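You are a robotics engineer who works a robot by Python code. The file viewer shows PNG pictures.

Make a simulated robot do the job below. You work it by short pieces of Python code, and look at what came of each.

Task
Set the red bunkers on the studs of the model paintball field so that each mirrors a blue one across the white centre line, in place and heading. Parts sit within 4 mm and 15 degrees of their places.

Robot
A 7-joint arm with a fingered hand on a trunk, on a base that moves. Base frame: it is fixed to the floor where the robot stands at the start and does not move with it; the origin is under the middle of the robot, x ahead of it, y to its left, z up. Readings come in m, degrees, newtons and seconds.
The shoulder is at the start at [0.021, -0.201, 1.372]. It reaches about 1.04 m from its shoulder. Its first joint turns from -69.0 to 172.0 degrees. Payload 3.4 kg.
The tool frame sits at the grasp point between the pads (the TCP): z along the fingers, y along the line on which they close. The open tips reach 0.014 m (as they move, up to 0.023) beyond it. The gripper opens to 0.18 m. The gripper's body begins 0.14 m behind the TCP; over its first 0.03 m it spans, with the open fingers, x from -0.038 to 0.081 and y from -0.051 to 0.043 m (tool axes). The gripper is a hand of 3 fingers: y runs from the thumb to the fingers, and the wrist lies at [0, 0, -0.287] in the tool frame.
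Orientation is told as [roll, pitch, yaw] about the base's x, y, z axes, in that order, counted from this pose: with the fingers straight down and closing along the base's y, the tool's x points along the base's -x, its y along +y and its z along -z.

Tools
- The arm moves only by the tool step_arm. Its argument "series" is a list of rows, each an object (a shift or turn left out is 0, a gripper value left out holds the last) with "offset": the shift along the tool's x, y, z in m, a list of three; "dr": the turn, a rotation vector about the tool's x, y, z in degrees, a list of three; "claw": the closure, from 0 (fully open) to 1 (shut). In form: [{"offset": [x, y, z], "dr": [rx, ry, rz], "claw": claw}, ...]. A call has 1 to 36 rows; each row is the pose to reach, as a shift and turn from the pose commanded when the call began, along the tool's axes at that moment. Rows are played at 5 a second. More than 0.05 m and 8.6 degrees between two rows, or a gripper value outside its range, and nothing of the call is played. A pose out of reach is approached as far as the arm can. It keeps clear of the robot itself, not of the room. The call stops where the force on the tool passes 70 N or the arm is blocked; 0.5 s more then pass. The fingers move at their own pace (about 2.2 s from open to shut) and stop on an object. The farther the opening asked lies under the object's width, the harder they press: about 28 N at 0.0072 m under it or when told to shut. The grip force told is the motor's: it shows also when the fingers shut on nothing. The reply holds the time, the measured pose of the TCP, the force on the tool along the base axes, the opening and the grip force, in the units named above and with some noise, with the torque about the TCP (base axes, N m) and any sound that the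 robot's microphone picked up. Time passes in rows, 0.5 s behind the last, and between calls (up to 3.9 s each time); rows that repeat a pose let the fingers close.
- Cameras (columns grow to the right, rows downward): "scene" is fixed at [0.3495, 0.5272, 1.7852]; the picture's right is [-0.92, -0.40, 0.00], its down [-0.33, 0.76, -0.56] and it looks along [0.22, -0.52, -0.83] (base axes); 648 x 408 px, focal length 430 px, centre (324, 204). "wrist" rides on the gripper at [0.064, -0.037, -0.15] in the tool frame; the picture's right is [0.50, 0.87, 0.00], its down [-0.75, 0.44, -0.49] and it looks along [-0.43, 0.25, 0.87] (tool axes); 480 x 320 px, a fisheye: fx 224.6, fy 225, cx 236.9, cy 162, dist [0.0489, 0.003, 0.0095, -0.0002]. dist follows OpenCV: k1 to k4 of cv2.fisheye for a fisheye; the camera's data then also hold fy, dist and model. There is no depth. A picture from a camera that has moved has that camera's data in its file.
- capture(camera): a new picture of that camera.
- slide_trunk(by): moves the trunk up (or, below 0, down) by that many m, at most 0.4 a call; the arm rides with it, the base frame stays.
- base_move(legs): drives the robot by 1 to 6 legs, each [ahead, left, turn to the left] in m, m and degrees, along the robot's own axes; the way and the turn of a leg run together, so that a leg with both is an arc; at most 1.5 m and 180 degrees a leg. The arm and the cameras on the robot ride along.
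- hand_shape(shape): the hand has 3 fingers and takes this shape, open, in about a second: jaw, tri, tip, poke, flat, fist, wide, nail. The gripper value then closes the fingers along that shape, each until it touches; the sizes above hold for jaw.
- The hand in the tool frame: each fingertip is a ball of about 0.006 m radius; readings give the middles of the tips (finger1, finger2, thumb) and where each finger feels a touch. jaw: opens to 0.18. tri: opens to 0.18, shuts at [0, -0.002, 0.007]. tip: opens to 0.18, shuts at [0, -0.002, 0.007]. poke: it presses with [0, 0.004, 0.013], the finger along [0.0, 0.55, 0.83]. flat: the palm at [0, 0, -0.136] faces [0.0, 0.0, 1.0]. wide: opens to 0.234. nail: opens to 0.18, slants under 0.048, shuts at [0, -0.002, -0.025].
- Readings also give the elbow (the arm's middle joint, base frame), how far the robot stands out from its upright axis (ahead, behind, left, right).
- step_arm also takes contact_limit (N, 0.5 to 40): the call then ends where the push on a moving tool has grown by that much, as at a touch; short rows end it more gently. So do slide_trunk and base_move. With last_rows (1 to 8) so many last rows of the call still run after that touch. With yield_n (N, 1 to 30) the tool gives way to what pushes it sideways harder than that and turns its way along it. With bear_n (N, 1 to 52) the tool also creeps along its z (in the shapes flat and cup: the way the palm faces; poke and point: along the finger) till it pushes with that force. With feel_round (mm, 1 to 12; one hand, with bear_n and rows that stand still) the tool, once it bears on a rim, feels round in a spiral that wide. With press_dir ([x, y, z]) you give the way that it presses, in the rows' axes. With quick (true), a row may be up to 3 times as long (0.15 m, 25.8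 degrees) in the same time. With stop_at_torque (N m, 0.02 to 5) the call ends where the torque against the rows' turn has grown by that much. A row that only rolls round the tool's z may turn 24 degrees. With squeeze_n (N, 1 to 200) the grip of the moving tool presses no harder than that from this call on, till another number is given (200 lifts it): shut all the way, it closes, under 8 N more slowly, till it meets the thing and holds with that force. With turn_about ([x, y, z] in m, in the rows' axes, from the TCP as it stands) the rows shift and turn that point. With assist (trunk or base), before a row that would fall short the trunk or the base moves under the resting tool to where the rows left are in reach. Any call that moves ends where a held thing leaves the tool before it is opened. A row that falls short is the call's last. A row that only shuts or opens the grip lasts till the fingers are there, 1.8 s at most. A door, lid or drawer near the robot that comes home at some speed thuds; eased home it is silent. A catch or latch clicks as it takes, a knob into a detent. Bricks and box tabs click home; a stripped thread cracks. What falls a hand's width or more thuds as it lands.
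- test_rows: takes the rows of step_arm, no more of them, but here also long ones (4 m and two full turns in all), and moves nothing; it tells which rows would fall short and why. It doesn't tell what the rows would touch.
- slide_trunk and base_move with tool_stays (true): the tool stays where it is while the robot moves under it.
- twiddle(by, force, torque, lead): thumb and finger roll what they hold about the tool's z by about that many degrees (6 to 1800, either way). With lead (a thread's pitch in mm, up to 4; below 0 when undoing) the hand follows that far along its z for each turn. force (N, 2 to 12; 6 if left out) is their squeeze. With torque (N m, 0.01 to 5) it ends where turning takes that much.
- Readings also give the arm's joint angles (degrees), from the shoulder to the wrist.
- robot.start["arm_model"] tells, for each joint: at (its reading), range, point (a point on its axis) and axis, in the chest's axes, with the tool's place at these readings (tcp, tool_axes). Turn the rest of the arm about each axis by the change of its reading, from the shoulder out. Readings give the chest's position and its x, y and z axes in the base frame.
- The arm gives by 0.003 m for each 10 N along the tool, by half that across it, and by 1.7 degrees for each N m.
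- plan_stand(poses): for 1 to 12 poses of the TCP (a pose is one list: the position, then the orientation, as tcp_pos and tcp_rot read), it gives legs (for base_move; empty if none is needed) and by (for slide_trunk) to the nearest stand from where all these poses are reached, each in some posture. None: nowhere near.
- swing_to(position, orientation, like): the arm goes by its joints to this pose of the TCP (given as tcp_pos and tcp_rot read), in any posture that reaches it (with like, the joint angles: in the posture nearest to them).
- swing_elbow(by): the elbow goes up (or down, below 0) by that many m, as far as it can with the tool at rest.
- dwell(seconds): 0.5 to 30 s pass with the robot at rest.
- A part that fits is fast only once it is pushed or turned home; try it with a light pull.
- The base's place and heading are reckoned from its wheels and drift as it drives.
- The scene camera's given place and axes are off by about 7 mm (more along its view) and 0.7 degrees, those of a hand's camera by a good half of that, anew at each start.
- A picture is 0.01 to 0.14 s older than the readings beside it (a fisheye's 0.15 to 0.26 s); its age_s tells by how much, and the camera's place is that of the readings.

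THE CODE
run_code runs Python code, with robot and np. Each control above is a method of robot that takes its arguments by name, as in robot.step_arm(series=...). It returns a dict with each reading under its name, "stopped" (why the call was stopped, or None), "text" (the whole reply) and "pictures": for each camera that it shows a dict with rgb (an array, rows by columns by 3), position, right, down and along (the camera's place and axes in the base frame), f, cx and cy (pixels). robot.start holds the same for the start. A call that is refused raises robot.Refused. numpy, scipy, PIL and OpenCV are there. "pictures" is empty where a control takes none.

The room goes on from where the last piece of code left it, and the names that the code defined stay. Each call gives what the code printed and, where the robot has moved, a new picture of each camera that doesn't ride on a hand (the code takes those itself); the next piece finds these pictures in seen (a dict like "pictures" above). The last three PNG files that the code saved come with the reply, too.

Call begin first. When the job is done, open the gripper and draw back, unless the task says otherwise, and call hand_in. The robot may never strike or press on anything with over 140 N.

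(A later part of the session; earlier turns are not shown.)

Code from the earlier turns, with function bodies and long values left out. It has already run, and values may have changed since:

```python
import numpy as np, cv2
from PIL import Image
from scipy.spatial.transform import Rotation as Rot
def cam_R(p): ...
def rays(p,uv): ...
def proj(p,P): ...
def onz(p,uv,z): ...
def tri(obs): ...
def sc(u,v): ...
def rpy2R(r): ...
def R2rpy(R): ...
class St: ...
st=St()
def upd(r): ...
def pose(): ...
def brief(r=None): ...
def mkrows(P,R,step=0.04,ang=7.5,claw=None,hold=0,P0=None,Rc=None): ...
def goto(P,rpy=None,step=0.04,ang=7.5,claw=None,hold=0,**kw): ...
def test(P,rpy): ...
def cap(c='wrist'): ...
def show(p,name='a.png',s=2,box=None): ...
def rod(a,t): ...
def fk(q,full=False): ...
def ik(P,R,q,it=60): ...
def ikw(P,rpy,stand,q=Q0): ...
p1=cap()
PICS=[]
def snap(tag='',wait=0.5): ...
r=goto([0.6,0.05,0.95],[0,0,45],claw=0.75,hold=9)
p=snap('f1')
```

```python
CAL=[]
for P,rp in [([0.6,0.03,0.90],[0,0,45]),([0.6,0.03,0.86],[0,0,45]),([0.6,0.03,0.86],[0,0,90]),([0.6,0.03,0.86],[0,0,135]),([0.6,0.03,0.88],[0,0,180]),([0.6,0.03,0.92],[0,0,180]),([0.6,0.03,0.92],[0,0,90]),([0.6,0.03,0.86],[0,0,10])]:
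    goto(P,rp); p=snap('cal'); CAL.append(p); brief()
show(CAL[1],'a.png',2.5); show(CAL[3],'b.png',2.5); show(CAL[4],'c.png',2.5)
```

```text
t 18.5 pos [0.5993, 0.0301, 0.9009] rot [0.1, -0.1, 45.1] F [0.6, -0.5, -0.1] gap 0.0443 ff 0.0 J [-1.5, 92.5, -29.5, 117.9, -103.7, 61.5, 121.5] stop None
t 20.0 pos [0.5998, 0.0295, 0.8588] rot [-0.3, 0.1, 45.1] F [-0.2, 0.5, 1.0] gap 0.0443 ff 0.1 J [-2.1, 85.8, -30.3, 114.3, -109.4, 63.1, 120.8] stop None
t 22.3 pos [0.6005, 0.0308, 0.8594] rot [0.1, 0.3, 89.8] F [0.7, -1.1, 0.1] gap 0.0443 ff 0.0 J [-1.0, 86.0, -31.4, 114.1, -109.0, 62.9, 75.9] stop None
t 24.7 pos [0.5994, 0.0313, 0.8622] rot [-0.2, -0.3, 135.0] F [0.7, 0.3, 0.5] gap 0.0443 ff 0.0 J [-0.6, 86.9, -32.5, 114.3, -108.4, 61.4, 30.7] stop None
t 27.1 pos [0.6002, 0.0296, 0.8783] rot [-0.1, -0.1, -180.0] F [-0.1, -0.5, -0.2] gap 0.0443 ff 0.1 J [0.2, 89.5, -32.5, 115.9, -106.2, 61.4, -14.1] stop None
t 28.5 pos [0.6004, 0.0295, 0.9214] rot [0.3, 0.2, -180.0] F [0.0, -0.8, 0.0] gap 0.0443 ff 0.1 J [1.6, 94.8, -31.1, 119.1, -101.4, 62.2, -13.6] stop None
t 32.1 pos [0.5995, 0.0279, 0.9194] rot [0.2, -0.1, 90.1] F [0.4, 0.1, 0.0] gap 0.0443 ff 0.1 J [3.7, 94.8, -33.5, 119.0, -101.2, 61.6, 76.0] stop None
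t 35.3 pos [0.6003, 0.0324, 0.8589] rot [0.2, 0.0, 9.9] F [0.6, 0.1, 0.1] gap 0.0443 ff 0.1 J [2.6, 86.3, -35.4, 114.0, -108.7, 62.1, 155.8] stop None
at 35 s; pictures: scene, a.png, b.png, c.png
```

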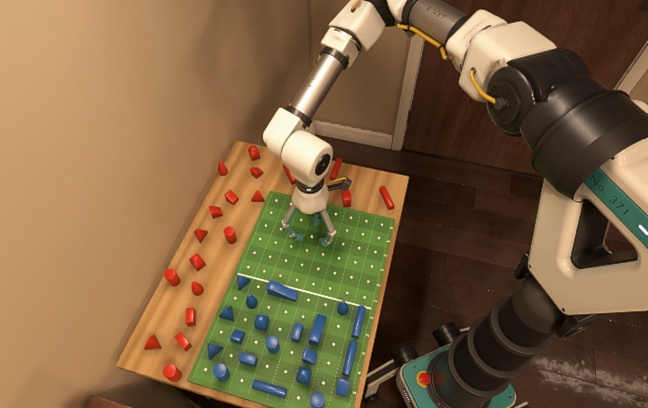

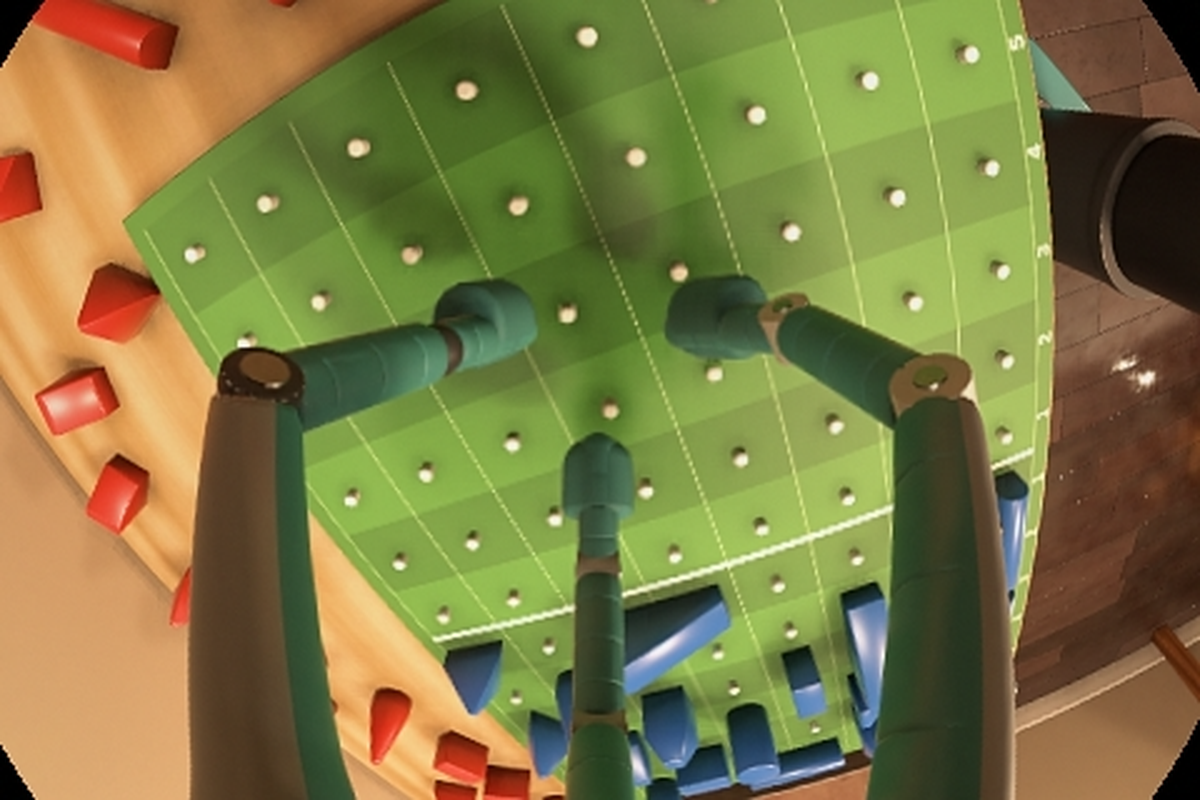

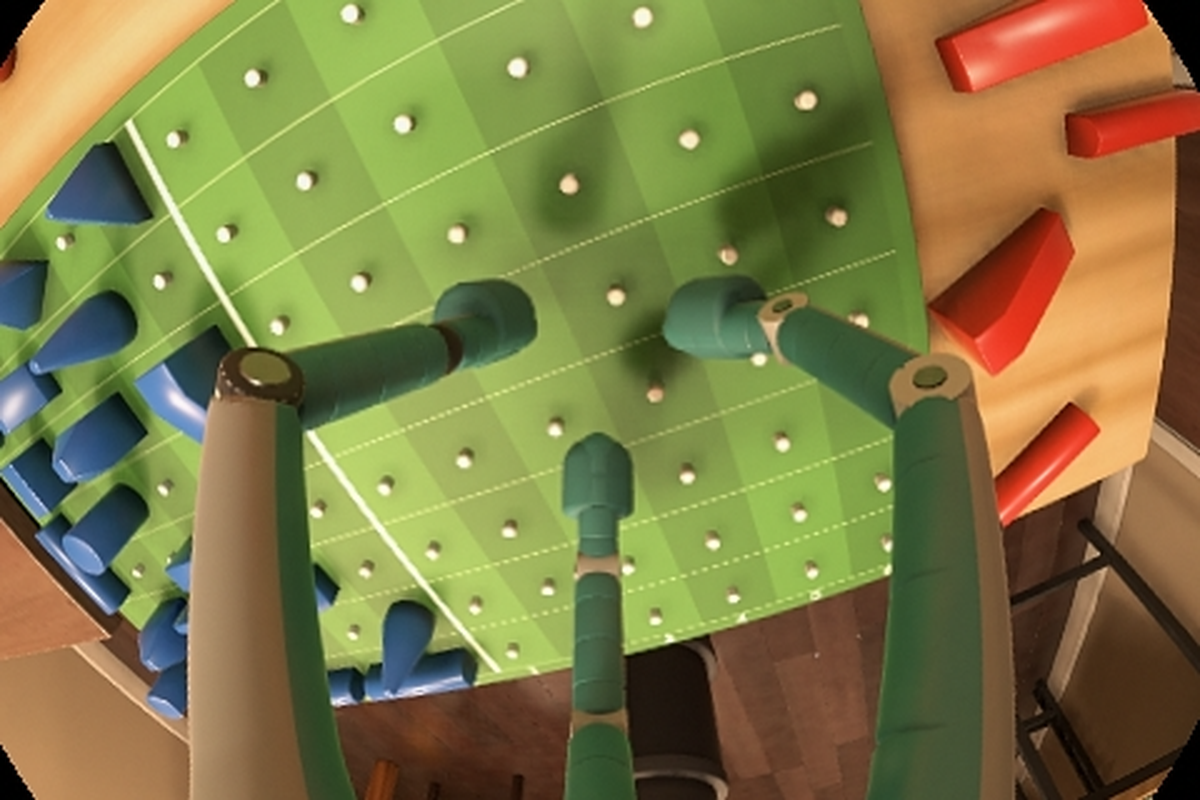

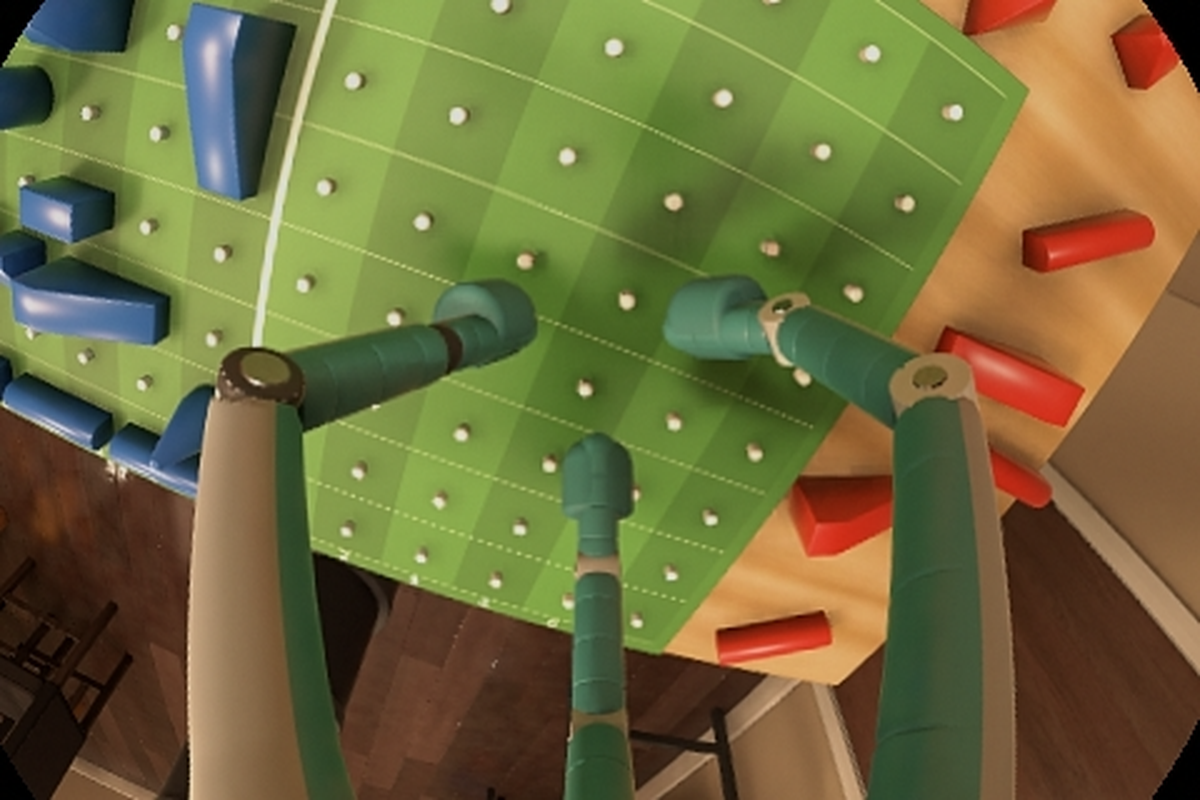

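```python
from scipy import ndimage as ndi
from scipy.optimize import least_squares
def detect(p):
    a=p['rgb'].astype(float); B=a[...,2]; R=a[...,0]; G=a[...,1]
    green=(G>R*1.05)&(G>B*1.5)&(G>45)
    Bs=ndi.gaussian_filter(B,0.7)
    mx=ndi.maximum_filter(Bs,9)
    med=cv2.medianBlur(p['rgb'][...,2].copy(),17).astype(float)
    out=[]
    ys,xs=np.nonzero((Bs==mx)&(Bs-med>45)&(R>B))
    H,W=B.shape
    yy,xx=np.mgrid[-9:10,-9:10]; rr=np.hypot(xx,yy)
    for y,x in zip(ys,xs):
        if y<9 or x<9 or y>=H-9 or x>=W-9: continue
        g=green[y-9:y+10,x-9:x+10]
        if g[(rr>7)&(rr<9.5)].mean()<0.75: continue
        b=B[y-9:y+10,x-9:x+10]; pk=Bs[y,x]; bg=med[y,x]
        th=bg+0.62*(pk-bg)
        lab,n=ndi.label(b>th); l=lab[9,9]
        if l==0: continue
        m=lab==l
        if m.sum()>110 or m.sum()<4 or (m&(rr>7.5)).any(): continue
        w=np.clip((b-th)/(0.25*(pk-bg)),0,1)*m
        cx=(w*xx).sum()/w.sum(); cy=(w*yy).sum()/w.sum()
        C=np.cov(np.array([xx[m],yy[m]]))+np.eye(2)/12; ev=np.linalg.eigvalsh(C)
        if ev[1]/ev[0]>5: continue
        if any(np.hypot(o[0]-x-cx,o[1]-y-cy)<3 for o in out): continue
        out.append((x+cx,y+cy,m.sum()))
    return np.array(out).reshape(-1,3)
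IJ=np.array([(i,j) for i in range(8) for j in range(12)])
def studs(pu,pv=None,gap=0,h=0):
    pv=pv or pu
    return np.c_[(IJ[:,0]-3.5)*pu,(IJ[:,1]-5.5)*pv+np.sign(IJ[:,1]-5.5)*gap,np.full(len(IJ),h)]
def Rz(a): return Rot.from_euler('z',a,degrees=True).as_matrix()
for p in CAL: p['det']=detect(p)
print([len(p['det']) for p in CAL])
# rough fit
def f0(x,thr=0.012):
    S=studs(x[4])@Rz(x[3]).T+[x[0],x[1],0]
    res=[]
    for p in CAL:
        X=onz(p,p['det'][:,:2],x[2]); d=X[:,None,:2]-S[None,:,:2]; k=np.linalg.norm(d,axis=2).argmin(1)
        res.append(d[np.arange(len(k)),k].ravel())
    return np.concatenate(res)
best=None
for z in [0.79,0.8,0.81]:
  for dx in [-0.01,0,0.01]:
    for dy in [-0.01,0,0.01]:
        s=least_squares(f0,[0.565+dx,0.165+dy,z,8,0.043],loss='soft_l1',f_scale=0.003,x_scale=[.01,.01,.01,1,.001])
        if best is None or s.cost<best.cost: best=s
print(best.x,np.median(np.abs(best.fun)))
p=CAL[1]; im=cv2.resize(p['rgb'],None,fx=2.5,fy=2.5,interpolation=cv2.INTER_CUBIC)
x=best.x;S=studs(x[4])@Rz(x[3]).T+x[:3]
for u,v in proj(p,S): cv2.circle(im,(int((u+.5)*2.5),int((v+.5)*2.5)),3,(255,0,255),-1)
for u,v,_ in p['det']: cv2.circle(im,(int((u+.5)*2.5),int((v+.5)*2.5)),12,(0,0,0),1)
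Image.fromarray(im).save('a.png')
```

```text
[42, 43, 40, 43, 41, 45, 42, 39]
[0.57040015 0.16138513 0.82523353 7.141903   0.04142762] 0.0012714559497599698
at 35 s; pictures: a.png
```

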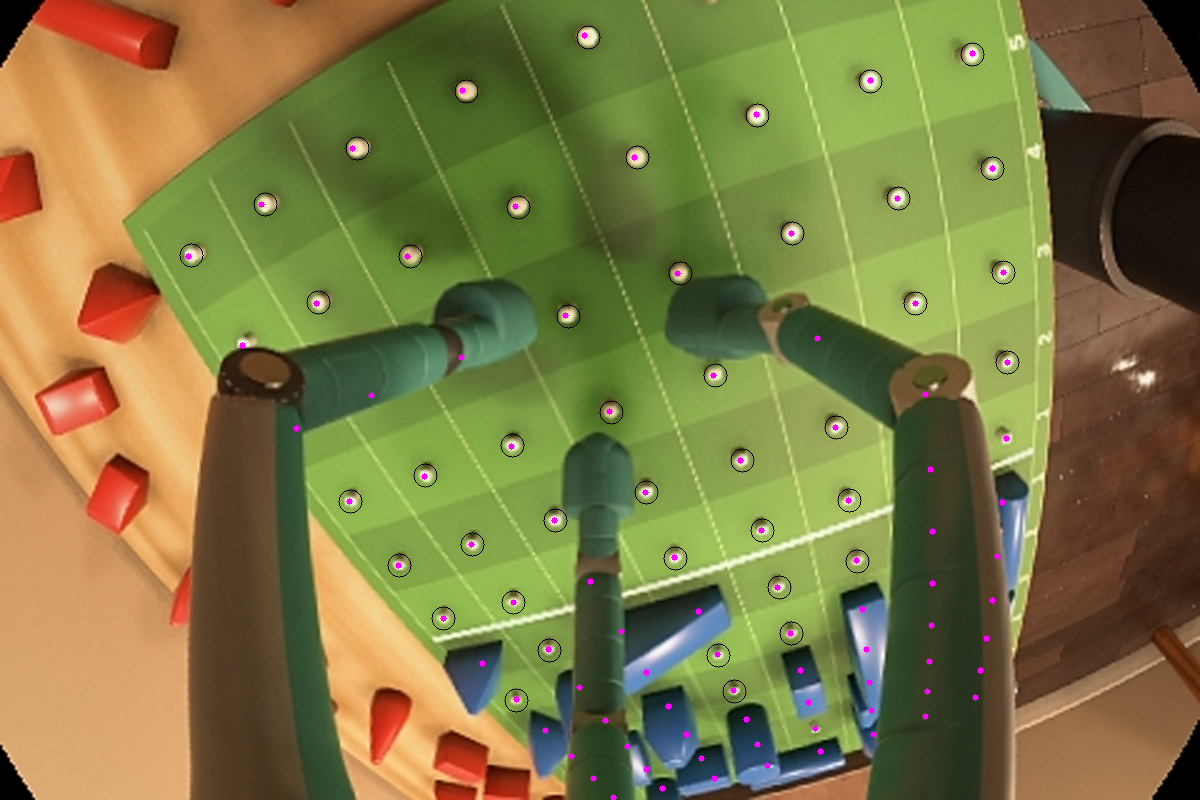

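```python
def withpose(p,pos,R):
    q=dict(p); q['position']=np.array(pos); q['right'],q['down'],q['along']=R[:,0],R[:,1],R[:,2]; return q
def ortho(R):
    u,s,vt=np.linalg.svd(R); return u@vt
def corr(p,c):
    R=ortho(cam_R(p)); return withpose(p,np.array(p['position'])+R@c[:3],R@Rot.from_rotvec(c[3:6]).as_matrix())
def match(q,det,S,thr=5):
    uv=proj(q,S); d=np.linalg.norm(det[:,None,:2]-uv[None],axis=2); k=d.argmin(1); ok=d.min(1)<thr
    return det[ok,:2],k[ok]
x=best.x;S=studs(x[4])@Rz(x[3]).T+x[:3]
for p in CAL: p['m']=match(p,p['det'],S,6)
def f1(x):
    S=studs(x[4],x[5],x[6])@(Rz(x[3])@Rot.from_rotvec([x[7],x[8],0]).as_matrix()).T+x[:3]
    return np.concatenate([(proj(corr(p,x[9:15]),S[p['m'][1]])-p['m'][0]).ravel() for p in CAL])
s=least_squares(f1,np.r_[x,x[4],0,0,0,np.zeros(6)],loss='soft_l1',f_scale=0.5,x_scale='jac')
np.set_printoptions(precision=4,suppress=True,linewidth=160)
print(s.x,np.std(s.fun)); print(np.sqrt(np.diag(np.linalg.inv(s.jac.T@s.jac)))*0.3)
X1=s.x
# per picture pnp
def pnp(q,uv,S):
    s=least_squares(lambda c:(proj(corr(q,c),S)-uv).ravel(),np.zeros(6),loss='soft_l1',f_scale=0.4,x_scale='jac')
    return s.x,np.std(s.fun)
x=X1;S=studs(x[4],x[5],x[6])@(Rz(x[3])@Rot.from_rotvec([x[7],x[8],0]).as_matrix()).T+x[:3]
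for p in CAL:
    c,e=pnp(corr(p,X1[9:]),p['m'][0],S[p['m'][1]]); print(len(p['m'][1]),c[:3]*1000,np.degrees(c[3:]),round(e,3))
```

```text
[ 0.5145  0.1393  0.862  32.7078  0.0427  0.0426  0.     -0.0003 -0.0017 -0.0337  0.0279 -0.0344  0.0068  0.2169 -0.3906] 0.5352829827847833
[0.003  0.0023 0.0064 1.534  0.0001 0.0001 0.0001 0.0006 0.0006 0.0018 0.0034 0.0055 0.0006 0.0131 0.0233]
42 [ 1.0817 -0.6427 -0.3507] [-0.0913 -0.0907  0.0484] 0.126
43 [ 0.3668 -0.3593  0.3808] [-0.1662 -0.0957 -0.1038] 0.155
40 [0.5489 0.3957 0.1593] [ 0.099  -0.088  -0.0471] 0.129
42 [-0.1824 -0.6254 -0.5107] [-0.1943  0.0503  0.0315] 0.2
41 [-0.9488 -1.1284 -0.0794] [-0.0758  0.0464  0.0495] 0.283
45 [-0.0979  0.9168 -0.1291] [-0.0668  0.071   0.0314] 0.155
42 [ 0.0847 -0.5563 -1.5444] [ 0.0692 -0.0372  0.0619] 0.169
39 [ 0.3801 -0.1638  0.5945] [-0.0661 -0.1447 -0.0079] 0.353
at 35 s; pictures: none, as the robot has not moved
```

```python
goto([0.6,0.03,0.93],[0,0,45])
for P,rp in [([0.6,0.03,0.91],[22,0,45]),([0.6,0.03,0.91],[-22,0,45]),([0.6,0.03,0.91],[0,22,45]),([0.6,0.03,0.91],[0,-25,45]),([0.70,0.0,0.91],[0,-15,60]),([0.70,0.12,0.92],[0,0,90]),([0.5,0.1,0.92],[0,0,90]),([0.5,-0.05,0.91],[0,0,90]),([0.6,0.03,0.91],[20,0,135]),([0.6,0.03,0.91],[0,20,135]),([0.6,0.03,0.93],[0,0,90])]:
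    goto(P,rp); p=snap('cal'); p['det']=detect(p); CAL.append(p); brief()
x=best.x;S=studs(x[4])@Rz(x[3]).T+x[:3]
for p in CAL: p['m']=match(p,p['det'],S,6)
def f1p(x): return np.r_[f1(x),x[9:12]/0.004*0.5,x[12:15]/0.007*0.5]
s=least_squares(f1p,np.r_[x,x[4],0,0,0,np.zeros(6)],loss='soft_l1',f_scale=0.5,x_scale='jac')
print(s.x,np.std(s.fun)); print(np.sqrt(np.diag(np.linalg.inv(s.jac.T@s.jac)))*0.3)
X1=s.x
x=X1;S=studs(x[4],x[5],x[6])@(Rz(x[3])@Rot.from_rotvec([x[7],x[8],0]).as_matrix()).T+x[:3]
for p in CAL:
    q=corr(p,X1[9:]);c,e=pnp(q,p['m'][0],S[p['m'][1]]); q2=corr(q,c)
    Rr=cam_R(q2)@cam_R(q).T; t2=q2['position']+Rr@(p['tcp']-q['position'])
    print(len(p['m'][1]),c[:3]*1000,np.degrees(c[3:]),round(e,3),'tcp err',(t2-p['tcp'])*1000)
```

```text
t 38.6 pos [0.5994, 0.0316, 0.9102] rot [22.3, -0.1, 44.9] F [0.7, -0.5, 0.8] gap 0.0443 ff 0.1 J [6.1, 100.3, -51.5, 106.0, -59.7, 43.3, 78.6] stop None
t 40.9 pos [0.601, 0.0286, 0.9103] rot [-22.1, 0.4, 45.1] F [0.3, -0.5, 0.4] gap 0.0444 ff 0.1 J [11.2, 72.3, -31.8, 126.4, -131.8, 100.9, 133.9] stop None
t 43.5 pos [0.6001, 0.0296, 0.91] rot [0.2, 21.8, 44.7] F [1.0, 0.5, -0.6] gap 0.0444 ff 0.0 J [15.0, 69.6, -28.3, 101.0, -104.3, 102.5, 111.5] stop None
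t 46.1 pos [0.6019, 0.0289, 0.909] rot [-0.2, -25.0, 45.4] F [0.2, 1.3, 0.4] gap 0.0444 ff 0.0 J [5.0, 105.8, -50.0, 134.2, -145.7, 34.2, 161.3] stop None
t 48.0 pos [0.6988, -0.0007, 0.9109] rot [0.0, -15.0, 59.8] F [0.2, -0.5, 0.2] gap 0.0444 ff 0.0 J [-8.8, 109.8, -42.2, 108.1, -77.6, 21.3, 79.8] stop None
t 50.2 pos [0.6996, 0.1225, 0.921] rot [0.0, -0.1, 90.2] F [0.3, -0.1, 0.4] gap 0.0444 ff 0.1 J [-56.0, 118.2, 17.6, 98.3, -77.4, 47.6, 67.1] stop None
t 52.4 pos [0.5014, 0.0992, 0.9188] rot [0.0, -0.1, 90.2] F [0.0, -0.8, 0.1] gap 0.0444 ff 0.1 J [-56.1, 121.0, 16.9, 130.2, -106.6, 46.8, 112.3] stop None
t 54.3 pos [0.4977, -0.0506, 0.9111] rot [0.0, 0.2, 89.7] F [0.1, 0.1, -0.5] gap 0.0444 ff 0.0 J [-23.2, 118.8, -33.1, 135.4, -117.9, 31.5, 104.6] stop None
t 56.8 pos [0.5998, 0.0311, 0.9104] rot [20.1, 0.2, 135.0] F [-0.6, 0.9, 1.1] gap 0.0444 ff 0.0 J [-53.8, 126.3, 1.5, 103.6, -63.2, 50.0, 16.6] stop None
t 59.3 pos [0.5999, 0.0305, 0.9099] rot [-0.3, 19.9, 134.7] F [-0.1, 0.2, 0.3] gap 0.0444 ff 0.1 J [-55.3, 139.4, 4.9, 124.5, -111.1, 46.0, 79.1] stop None
t 61.8 pos [0.5992, 0.0284, 0.93] rot [0.2, 0.2, 90.1] F [-0.7, 0.7, 0.2] gap 0.0444 ff 0.0 J [-28.7, 114.8, -14.2, 119.4, -90.7, 41.0, 78.7] stop None
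[ 0.5708  0.163   0.8171  7.348   0.0418  0.0418  0.     -0.0008  0.0004 -0.0023 -0.002   0.005   0.0063  0.0021 -0.0032] 0.5420411756795233
[0.0001 0.0001 0.0001 0.0202 0.     0.     0.0001 0.0004 0.0004 0.0001 0.0001 0.0001 0.0004 0.0003 0.0003]
42 [ 0.8761 -0.4806  0.2   ] [-0.0138 -0.1436 -0.0075] 0.129 tcp err [-0.5253 -0.1554 -0.3971]
43 [0.2652 0.6108 0.2576] [ 0.0379  0.0339 -0.0598] 0.157 tcp err [-0.2007  0.6311  0.0191]
40 [ 0.0498  0.1644 -0.3135] [ 0.0926 -0.0687 -0.059 ] 0.126 tcp err [ 0.2529 -0.1352  0.2317]
42 [-0.1156 -0.4281 -0.8919] [-0.1014 -0.0135 -0.0263] 0.197 tcp err [0.5779 0.0041 0.7021]
41 [-0.5699 -0.5834  0.2316] [-0.0549 -0.0864 -0.0421] 0.283 tcp err [-0.1915  0.8391 -0.4122]
45 [ 0.8012 -0.0763  0.5312] [-0.2256 -0.0974 -0.0815] 0.157 tcp err [-0.3933 -0.8305 -0.2056]
42 [-0.1697 -0.9878 -0.8115] [ 0.0729 -0.1133 -0.0025] 0.168 tcp err [ 1.1462 -0.9977  0.1258]
39 [0.1502 0.8633 0.6291] [ 0.0458 -0.2186 -0.0745] 0.355 tcp err [ 1.032   0.2454 -0.2023]
40 [ 0.7286 -0.7056  0.4377] [-0.0037 -0.036  -0.0416] 0.154 tcp err [-0.877  -0.0429 -0.5453]
44 [ 0.615  -0.41    0.5633] [ 0.0091 -0.157  -0.0093] 0.127 tcp err [-0.0008 -0.2545 -0.6916]
47 [ 0.3797  0.7752 -0.6285] [ 0.0341 -0.1234  0.058 ] 0.138 tcp err [0.2596 0.5082 0.7299]
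38 [ 0.7147 -0.5851  0.3756] [-0.1328 -0.0793 -0.0069] 0.154 tcp err [-0.3195  0.2825 -0.5062]
43 [ 1.7859 -0.0367  0.3934] [-0.0322 -0.1316 -0.0768] 0.176 tcp err [-1.3516  0.3286 -0.4471]
43 [-0.2099 -1.4001 -0.2043] [-0.1278  0.0127  0.0793] 0.191 tcp err [ 0.6537 -0.7793 -0.3334]
38 [0.974  0.4717 0.7113] [ 0.027  -0.0754 -0.1079] 0.221 tcp err [-0.996   0.215  -0.4302]
43 [ 0.157  -0.7049 -0.2112] [ 0.0188 -0.0237 -0.0419] 0.227 tcp err [ 0.3095 -0.7083 -0.1834]
39 [-0.6851 -0.3633 -0.6155] [-0.1627 -0.0498 -0.0454] 0.138 tcp err [0.52   0.8511 0.2551]
47 [ 1.1235 -0.1215 -0.0961] [ 0.0044 -0.0532 -0.0231] 0.195 tcp err [-0.1238 -0.9509  0.2255]
43 [ 1.2332  0.5204 -0.2098] [ 0.0032 -0.1193 -0.0146] 0.126 tcp err [-0.9469 -0.1525  0.429 ]
at 62 s; pictures: scene
```

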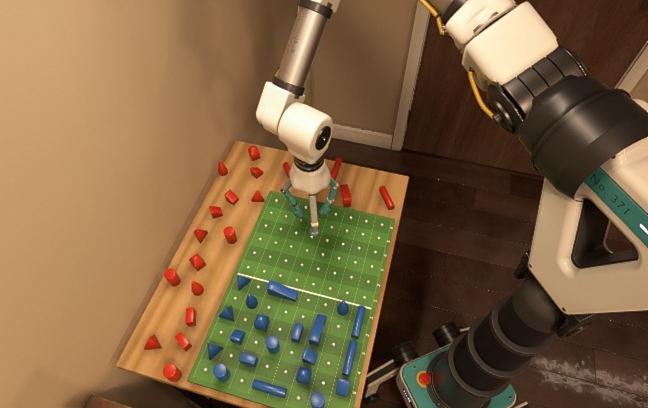

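```python
CM=X1[9:15].copy(); PITCH=0.0418
print(st.last['text'])
def curstand():
    c=st.last['chest position'];a=st.last['chest axes'];return (c[0],c[1],np.degrees(np.arctan2(a[0][1],a[0][0])),c[2])
print(curstand())
T=[[0.936,-0.08,0.82],[0.88,-0.17,0.82],[0.82,0.42,0.82],[0.74,0.456,0.82],[0.45,-0.09,0.82],[0.42,0.12,0.82],[0.46,-0.18,0.82],[0.72,0.16,0.82],[0.45,-0.09,0.92],[0.42,0.12,0.92],[0.55,0.3,0.95]]
for stand in [curstand(),(0.15,0.1,45,1.37),(0.17,0.12,45,1.3),(0.17,0.12,30,1.3)]:
    print(stand)
    for P in T:
        q,e=ikw(P,[0,0,90],stand,[70,50,-80,80,-90,60,60]); print('  ',P,np.round(q),round(e,4))
```

```text
time: 61.8
tcp_pos: [0.5992, 0.0284, 0.93]
tcp_rot: [0.2, 0.2, 90.1]
force: [-0.7, 0.7, 0.2]
mean force: [0.02, 0.07, 0.4]
moment: [-0.01, -0.03, 0.0]
finger_gap: 0.0444
finger_force: 0.0
shape: tip
fingertips: [[0.0246, 0.0138, 0.0067], [-0.0254, 0.0134, 0.0066], [-0.0002, -0.0278, 0.0082]]
joint angles: [-28.7, 114.8, -14.2, 119.4, -90.7, 41.0, 78.7]
elbow: [0.581, -0.1965, 1.4927]
trunk travel left (down, up): [-0.473, 0.069]
robot x, y, heading: [0.0987, 0.0989, 45.8]
stands out: [0.397, 0.285, 0.261, 0.643]
chest position: [0.1083, 0.0954, 1.3686]
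chest axes: [[0.6984, 0.7157, -0.004], [-0.7157, 0.6984, 0.0059], [0.007, -0.0012, 1.0]]
(0.1083, 0.0954, np.float64(45.70091757196784), 1.3686)
(0.1083, 0.0954, np.float64(45.70091757196784), 1.3686)
   [0.936, -0.08, 0.82] [ 52.  61. -76.  22. -77.  66.   2.] 0.0
   [0.88, -0.17, 0.82] [ 35.  77. -71.  43. -70.  58.   4.] 0.0
   [0.82, 0.42, 0.82] [ 70.   3. -81.   2. -91.  68.  22.] 0.2765
   [0.74, 0.456, 0.82] [ 68.  15. -87.  20. -95.  70.  51.] 0.0
   [0.45, -0.09, 0.82] [  21.   97.  -83.  130. -136.   42.  101.] 0.0
   [0.42, 0.12, 0.82] [  36.   65.  -78.  128. -131.   74.  111.] 0.0
   [0.46, -0.18, 0.82] [  29.  106. -100.  124. -133.   27.   89.] 0.0
   [0.72, 0.16, 0.82] [  55.   64.  -81.   81. -102.   65.   64.] 0.0
   [0.45, -0.09, 0.92] [  33.  113.  -86.  140. -120.   44.   87.] 0.0
   [0.42, 0.12, 0.92] [  51.   70.  -81.  138. -119.   81.  115.] 0.0
   [0.55, 0.3, 0.95] [  77.   51.  -93.  104. -101.   79.   99.] 0.0
(0.15, 0.1, 45, 1.37)
   [0.936, -0.08, 0.82] [ 46.  70. -74.  42. -80.  62.  13.] 0.0
   [0.88, -0.17, 0.82] [ 30.  83. -71.  56. -70.  53.  10.] 0.0
   [0.82, 0.42, 0.82] [ 68.  18. -86.  17. -94.  69.  45.] 0.0
   [0.74, 0.456, 0.82] [ 68.  21. -90.  37. -96.  69.  62.] 0.0
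   [0.45, -0.09, 0.82] [  18.   95.  -84.  135. -145.   45.  110.] 0.0
   [0.42, 0.12, 0.82] [  33.   62.  -79.  131. -136.   78.  117.] 0.0
   [0.46, -0.18, 0.82] [  39.  106. -112.  129. -144.   30.   97.] 0.0
   [0.72, 0.16, 0.82] [  53.   65.  -81.   89. -105.   65.   70.] 0.0
   [0.45, -0.09, 0.92] [  38.  112.  -94.  144. -129.   47.   94.] 0.0289
   [0.42, 0.12, 0.92] [  50.   65.  -82.  142. -123.   85.  122.] 0.0
   [0.55, 0.3, 0.95] [  77.   49.  -94.  109. -103.   80.  106.] 0.0
(0.17, 0.12, 45, 1.3)
   [0.936, -0.08, 0.82] [ 47.  80. -72.  57. -81.  66.  18.] 0.0
   [0.88, -0.17, 0.82] [ 31.  94. -72.  68. -68.  54.  12.] 0.0
   [0.82, 0.42, 0.82] [ 74.  31. -90.  45. -94.  74.  59.] 0.0
   [0.74, 0.456, 0.82] [ 74.  30. -92.  56. -96.  74.  73.] 0.0
   [0.45, -0.09, 0.82] [  41.  109. -104.  144. -140.   46.   99.] 0.0105
   [0.42, 0.12, 0.82] [  39.   65.  -79.  143. -131.   85.  122.] 0.0
   [0.46, -0.18, 0.82] [  43.  123. -115.  135. -131.   29.   76.] 0.0
   [0.72, 0.16, 0.82] [  57.   73.  -79.  100. -103.   71.   74.] 0.0
   [0.45, -0.09, 0.92] [  37.  132.  -91.  144. -116.   41.   78.] 0.135
   [0.42, 0.12, 0.92] [  64.   68.  -87.  144. -113.   89.  129.] 0.0947
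   [0.55, 0.3, 0.95] [ 86.  52. -96. 117. -96.  83. 110.] 0.0
(0.17, 0.12, 30, 1.3)
   [0.936, -0.08, 0.82] [ 66.  59. -82.  45. -89.  72.  16.] 0.0
   [0.88, -0.17, 0.82] [ 56.  73. -76.  59. -88.  69.  15.] 0.0
   [0.82, 0.42, 0.82] [ 74.   4. -89.  18. -95.  75.  45.] 0.0
   [0.74, 0.456, 0.82] [ 75.   7. -93.  38. -95.  75.  62.] 0.0
   [0.45, -0.09, 0.82] [  27.   98.  -77.  141. -128.   55.   86.] 0.0
   [0.42, 0.12, 0.82] [  56.   53.  -92.  137. -126.   85.  116.] 0.0
   [0.46, -0.18, 0.82] [  27.  111.  -86.  134. -122.   37.   69.] 0.0
   [0.72, 0.16, 0.82] [  69.   53.  -89.   91. -103.   74.   69.] 0.0
   [0.45, -0.09, 0.92] [  37.  113.  -72.  144. -109.   58.   75.] 0.074
   [0.42, 0.12, 0.92] [  76.   52.  -96.  144. -109.   87.  123.] 0.0022
   [0.55, 0.3, 0.95] [  90.   34. -100.  108.  -93.   80.  104.] 0.0
at 62 s; pictures: none, as the robot has not moved
```

```python
goto([0.6,0.03,1.0],[0,0,90],claw=0.0,hold=4)
q,e=ikw([0.62,0.12,1.0],[0,0,90],curstand(),[70,50,-80,80,-90,60,60]); print(q,e)
r=upd(robot.swing_to(position=[0.62,0.12,1.0],orientation=[0,0,90],like=[float(a) for a in q])); brief()
BL=[]
for P,rp in [([0.55,0.30,0.96],[0,0,90]),([0.63,0.25,0.92],[0,0,90]),([0.62,0.37,0.92],[0,0,90]),([0.48,0.35,0.92],[0,0,90]),([0.48,0.23,0.92],[0,0,90])]:
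    goto(P,rp); p=snap('blue'); BL.append(p); brief()
show(BL[0],'a.png',2.5); show(BL[1],'b.png',2.5); show(BL[3],'c.png',2.5)
```

```text
[ 66.2287  81.8046 -76.9125 114.72   -97.0806  81.7849  78.7051] 3.146411721414287e-16
t 67.0 pos [0.6203, 0.1198, 0.9996] rot [-0.1, -0.1, 90.0] F [-0.8, -0.4, 0.1] gap 0.1798 ff 0.1 J [60.9, 81.3, -71.2, 115.7, -98.6, 82.8, 80.0] stop None
t 69.1 pos [0.5491, 0.299, 0.9594] rot [0.2, 0.0, 89.9] F [-0.1, 0.4, 0.2] gap 0.1798 ff 0.1 J [63.8, 50.7, -74.1, 105.4, -107.2, 89.7, 98.1] stop None
t 70.8 pos [0.6298, 0.2522, 0.921] rot [0.2, 0.0, 89.9] F [-0.2, 0.5, 0.5] gap 0.1798 ff 0.1 J [60.0, 58.5, -73.4, 97.8, -106.7, 82.8, 83.8] stop None
t 72.4 pos [0.6208, 0.3687, 0.9209] rot [-0.3, 0.3, 90.0] F [0.6, -0.1, 0.2] gap 0.1798 ff 0.1 J [64.1, 41.1, -73.7, 83.1, -109.7, 86.5, 85.5] stop None
t 74.3 pos [0.4788, 0.35, 0.9197] rot [0.1, -0.1, 90.0] F [-0.5, 0.3, -0.4] gap 0.1798 ff 0.0 J [61.2, 39.5, -76.7, 103.3, -112.8, 89.2, 106.9] stop None
t 76.3 pos [0.4811, 0.2301, 0.9195] rot [-0.2, -0.1, 90.1] F [0.5, 0.2, 0.0] gap 0.1798 ff 0.1 J [56.3, 56.7, -76.5, 120.1, -113.6, 86.1, 107.7] stop None
at 76 s; pictures: scene, a.png, b.png, c.png
```

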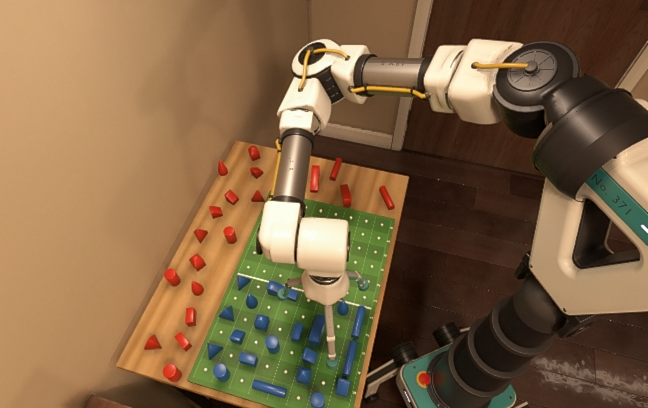

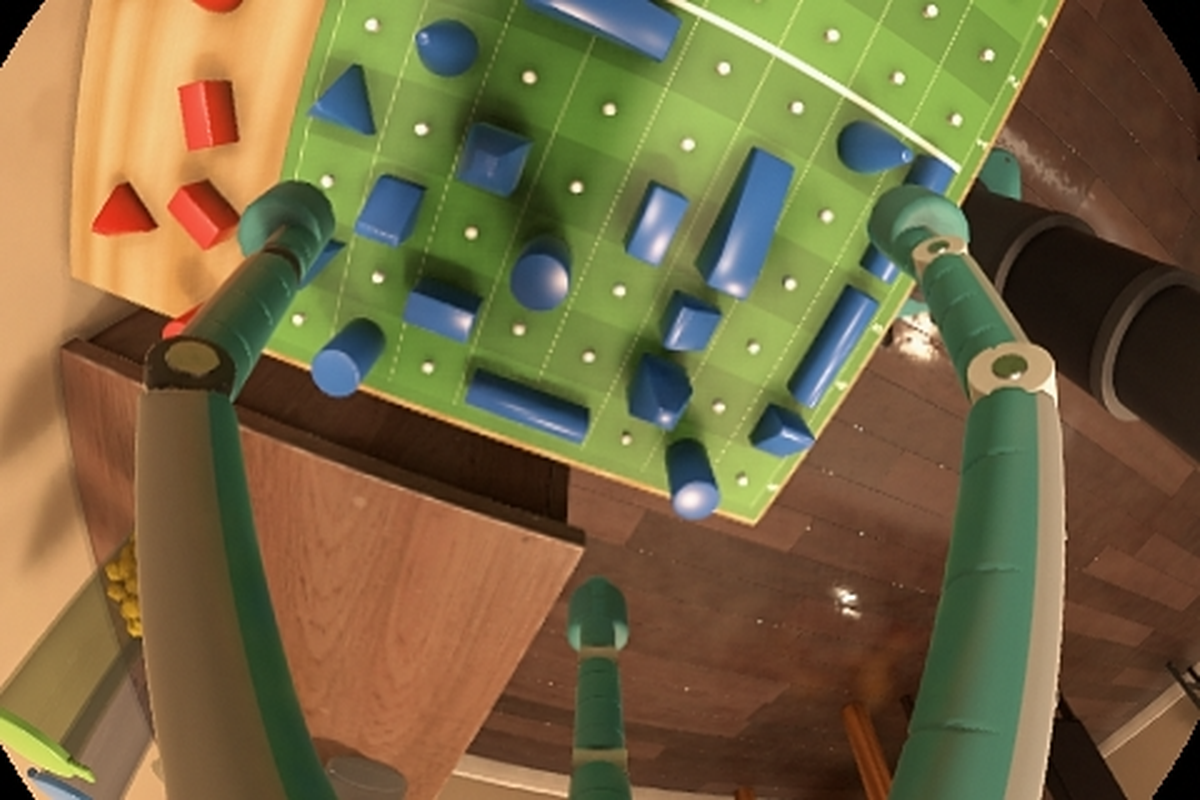

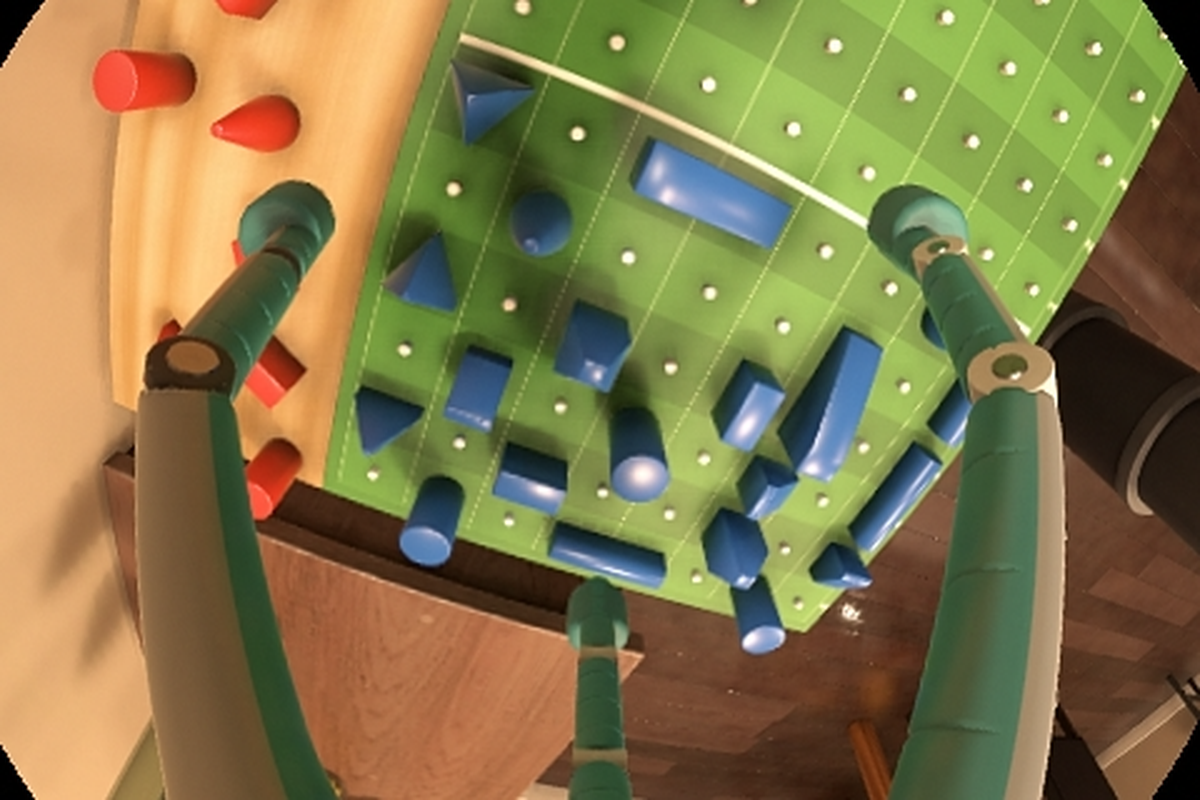

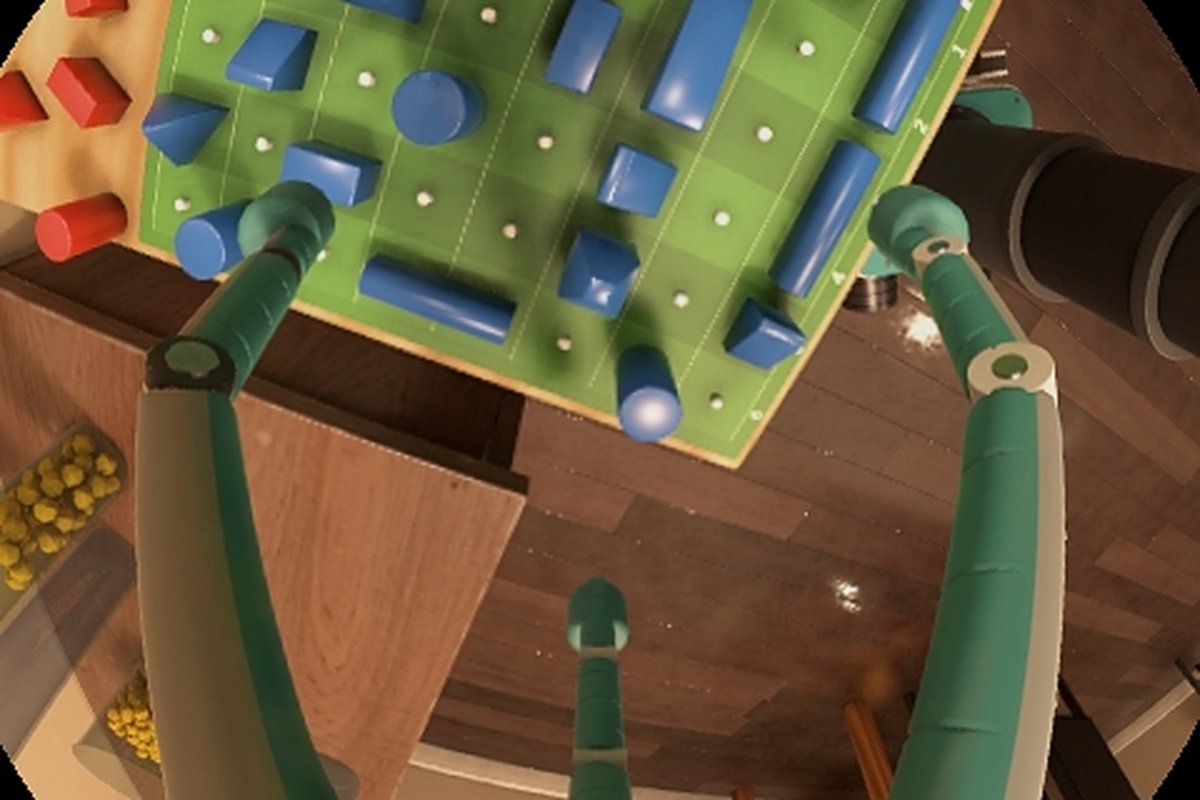

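```python
SF=studs(PITCH)   # field frame, z=0 at stud tops
st.Ft=np.array([0.5708,0.163,0.8171]); st.FR=Rz(7.348)
def b2f(P): return (np.array(P)-st.Ft)@st.FR
def f2b(P): return np.array(P)@st.FR.T+st.Ft
def loc(p,thr=7,verbose=False):
    q=corr(p,CM); q=withpose(q,b2f(q['position']),st.FR.T@cam_R(q))
    det=detect(p); p['det']=det
    tcpf=b2f(p['tcp']); Rf=st.FR.T@rpy2R(p['rot'])
    q2=q; n=0; e=0
    for t in (thr,3,1.5):
        if len(det)==0: break
        uv,k=match(q2,det,SF,t); n=len(k)
        if n<3: break
        def f(c): return np.r_[(proj(corr(q,c),SF[k])-uv).ravel(),c[:3]/0.003*0.2,c[3:]/0.003*0.2]
        s=least_squares(f,np.zeros(6),loss='soft_l1',f_scale=0.4,x_scale='jac'); q2=corr(q,s.x); e=np.std(s.fun[:-6])
    Rr=cam_R(q2)@cam_R(q).T
    p['F']=q2; p['tcpF']=q2['position']+Rr@(tcpf-q['position']); p['RF']=Rr@Rf; p['n']=n; p['e']=e
    p['err']=p['tcpF']-tcpf
    if verbose: print(p['tag'],'n',n,'e %.2f'%e,'tcpF',p['tcpF']*1000,'err',p['err']*1000,'rot',Rot.from_matrix(Rr).as_rotvec(degrees=True).round(2))
    return p
for p in PICS[2:]: loc(p,verbose=p['tag']=='blue')
for P,rp in [([0.48,0.23,0.92],[0,0,180]),([0.48,0.35,0.92],[0,0,180]),([0.62,0.37,0.92],[0,0,180]),([0.63,0.25,0.92],[0,0,180])]:
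    goto(P,rp); p=loc(snap('blue'),verbose=True); BL.append(p)
r=upd(robot.slide_trunk(by=-0.10,tool_stays=True)); brief()
RD=[]
for P,rp in [([0.72,0.36,0.92],[0,0,150]),([0.76,0.36,0.92],[0,0,90]),([0.79,0.22,0.92],[0,0,90]),([0.80,0.08,0.92],[0,0,90]),([0.82,-0.06,0.92],[0,0,90]),([0.72,-0.10,0.92],[0,0,90]),([0.56,-0.10,0.92],[0,0,90])]:
    goto(P,rp); p=loc(snap('red'),verbose=True); RD.append(p); brief()
show(RD[1],'a.png',2.5); show(RD[3],'b.png',2.5); show(RD[5],'c.png',2.5)
```

```text
blue n 26 e 0.11 tcpF [ -4.0393 137.4895 141.553 ] err [ 0.0887 -0.169  -0.747 ] rot [ 0.01 -0.04 -0.02]
blue n 37 e 0.14 tcpF [ 70.3106  80.2028 103.6184] err [ 0.3869 -0.7188 -0.2816] rot [ 0.13 -0.1  -0.11]
blue n 19 e 0.11 tcpF [ 76.6177 195.2243 102.2258] err [ 0.7202 -2.3916 -1.5742] rot [ 0.17 -0.11 -0.11]
blue n 13 e 0.12 tcpF [-67.7324 196.6249 102.2545] err [-0.4044 -0.6058 -0.3455] rot [ 0.01 -0.15 -0.05]
blue n 22 e 0.25 tcpF [-80.2379  77.0485 101.7359] err [ 0.1436 -0.9726 -0.6641] rot [ 0.09 -0.16 -0.09]
blue n 43 e 0.18 tcpF [-79.3973  77.1636 102.1331] err [2.3054 0.787  0.6331] rot [0.02 0.32 0.  ]
blue n 36 e 0.19 tcpF [-64.2316 197.9663 101.3579] err [ 1.5672 -0.1763 -1.8421] rot [-0.08  0.14 -0.02]
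blue n 34 e 0.13 tcpF [ 76.9465 196.9048 102.0784] err [ 1.737  -2.4131 -0.7216] rot [0.02 0.05 0.03]
blue n 52 e 0.15 tcpF [ 69.5414  78.0772 104.8864] err [ 0.1454 -1.0976  1.1864] rot [ 0.02 -0.03  0.03]
t 88.0 pos [0.63, 0.2509, 0.9213] rot [0.1, -0.1, 179.8] F [-0.2, 1.1, -0.2] gap 0.1798 ff 0.1 J [75.4, 61.9, -78.7, 103.5, -98.0, 89.1, -3.3] stop None
red n 32 e 0.20 tcpF [172.9296 174.6874 103.3269] err [ 0.0857 -0.6465 -0.8731] rot [ 0.06  0.1  -0.04]
t 89.8 pos [0.7198, 0.359, 0.9213] rot [-0.1, -0.1, 150.1] F [0.0, 0.9, 0.3] gap 0.1798 ff 0.1 J [77.8, 45.0, -76.8, 73.7, -100.4, 90.6, 13.1] stop None
red n 21 e 0.09 tcpF [212.3639 171.6491 101.1546] err [-0.5735 -1.8419  0.4546] rot [-0.05 -0.15 -0.07]
t 92.8 pos [0.7598, 0.3623, 0.9178] rot [-0.1, -0.2, 90.1] F [-0.1, 0.1, -0.2] gap 0.1798 ff 0.1 J [77.0, 43.1, -73.8, 65.3, -102.4, 91.0, 66.2] stop None
red n 37 e 0.11 tcpF [224.7378  24.8494 102.6775] err [-0.2243 -0.2854 -1.0225] rot [ 0.17 -0.13 -0.07]
t 95.2 pos [0.7907, 0.2167, 0.9208] rot [-0.1, 0.3, 90.0] F [-0.6, -0.1, 0.0] gap 0.1798 ff 0.0 J [73.1, 61.9, -72.0, 77.9, -99.1, 90.2, 60.3] stop None
red n 40 e 0.13 tcpF [ 214.7516 -109.5827  102.2241] err [-1.1733  1.0416 -0.3759] rot [ 0.15 -0.17 -0.07]
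t 97.1 pos [0.7991, 0.0809, 0.9197] rot [0.2, -0.1, 89.9] F [0.5, -0.4, 0.6] gap 0.1798 ff 0.0 J [67.3, 79.4, -70.6, 85.4, -94.1, 85.5, 51.3] stop None
red n 33 e 0.15 tcpF [ 215.837  -254.7823  101.7722] err [-1.5258 -0.4942 -1.2278] rot [-0.   -0.02 -0.01]
t 99.0 pos [0.8189, -0.0614, 0.9201] rot [0.2, -0.1, 89.9] F [-0.1, -0.3, 0.3] gap 0.1798 ff 0.0 J [61.4, 93.7, -71.7, 82.8, -86.9, 78.8, 34.9] stop None
red n 42 e 0.13 tcpF [ 115.5459 -280.0573  100.8845] err [ 0.0303  0.1176 -0.8155] rot [ 0.08 -0.17  0.01]
t 100.7 pos [0.7212, -0.1001, 0.9188] rot [-0.3, -0.1, 89.9] F [-0.4, 0.0, -0.5] gap 0.1798 ff 0.1 J [65.2, 108.1, -81.8, 102.8, -86.2, 71.6, 40.5] stop None
red n 43 e 0.13 tcpF [ -45.2587 -256.9565  101.2321] err [-0.2101  0.8996 -0.3679] rot [-0.05 -0.18 -0.  ]
t 103.5 pos [0.5591, -0.0985, 0.9187] rot [0.0, 0.1, 90.0] F [0.1, -0.8, -0.8] gap 0.1798 ff 0.1 J [62.5, 123.2, -85.9, 130.9, -91.9, 64.8, 54.5] stop None
at 103 s; pictures: scene, a.png, b.png, c.png
```

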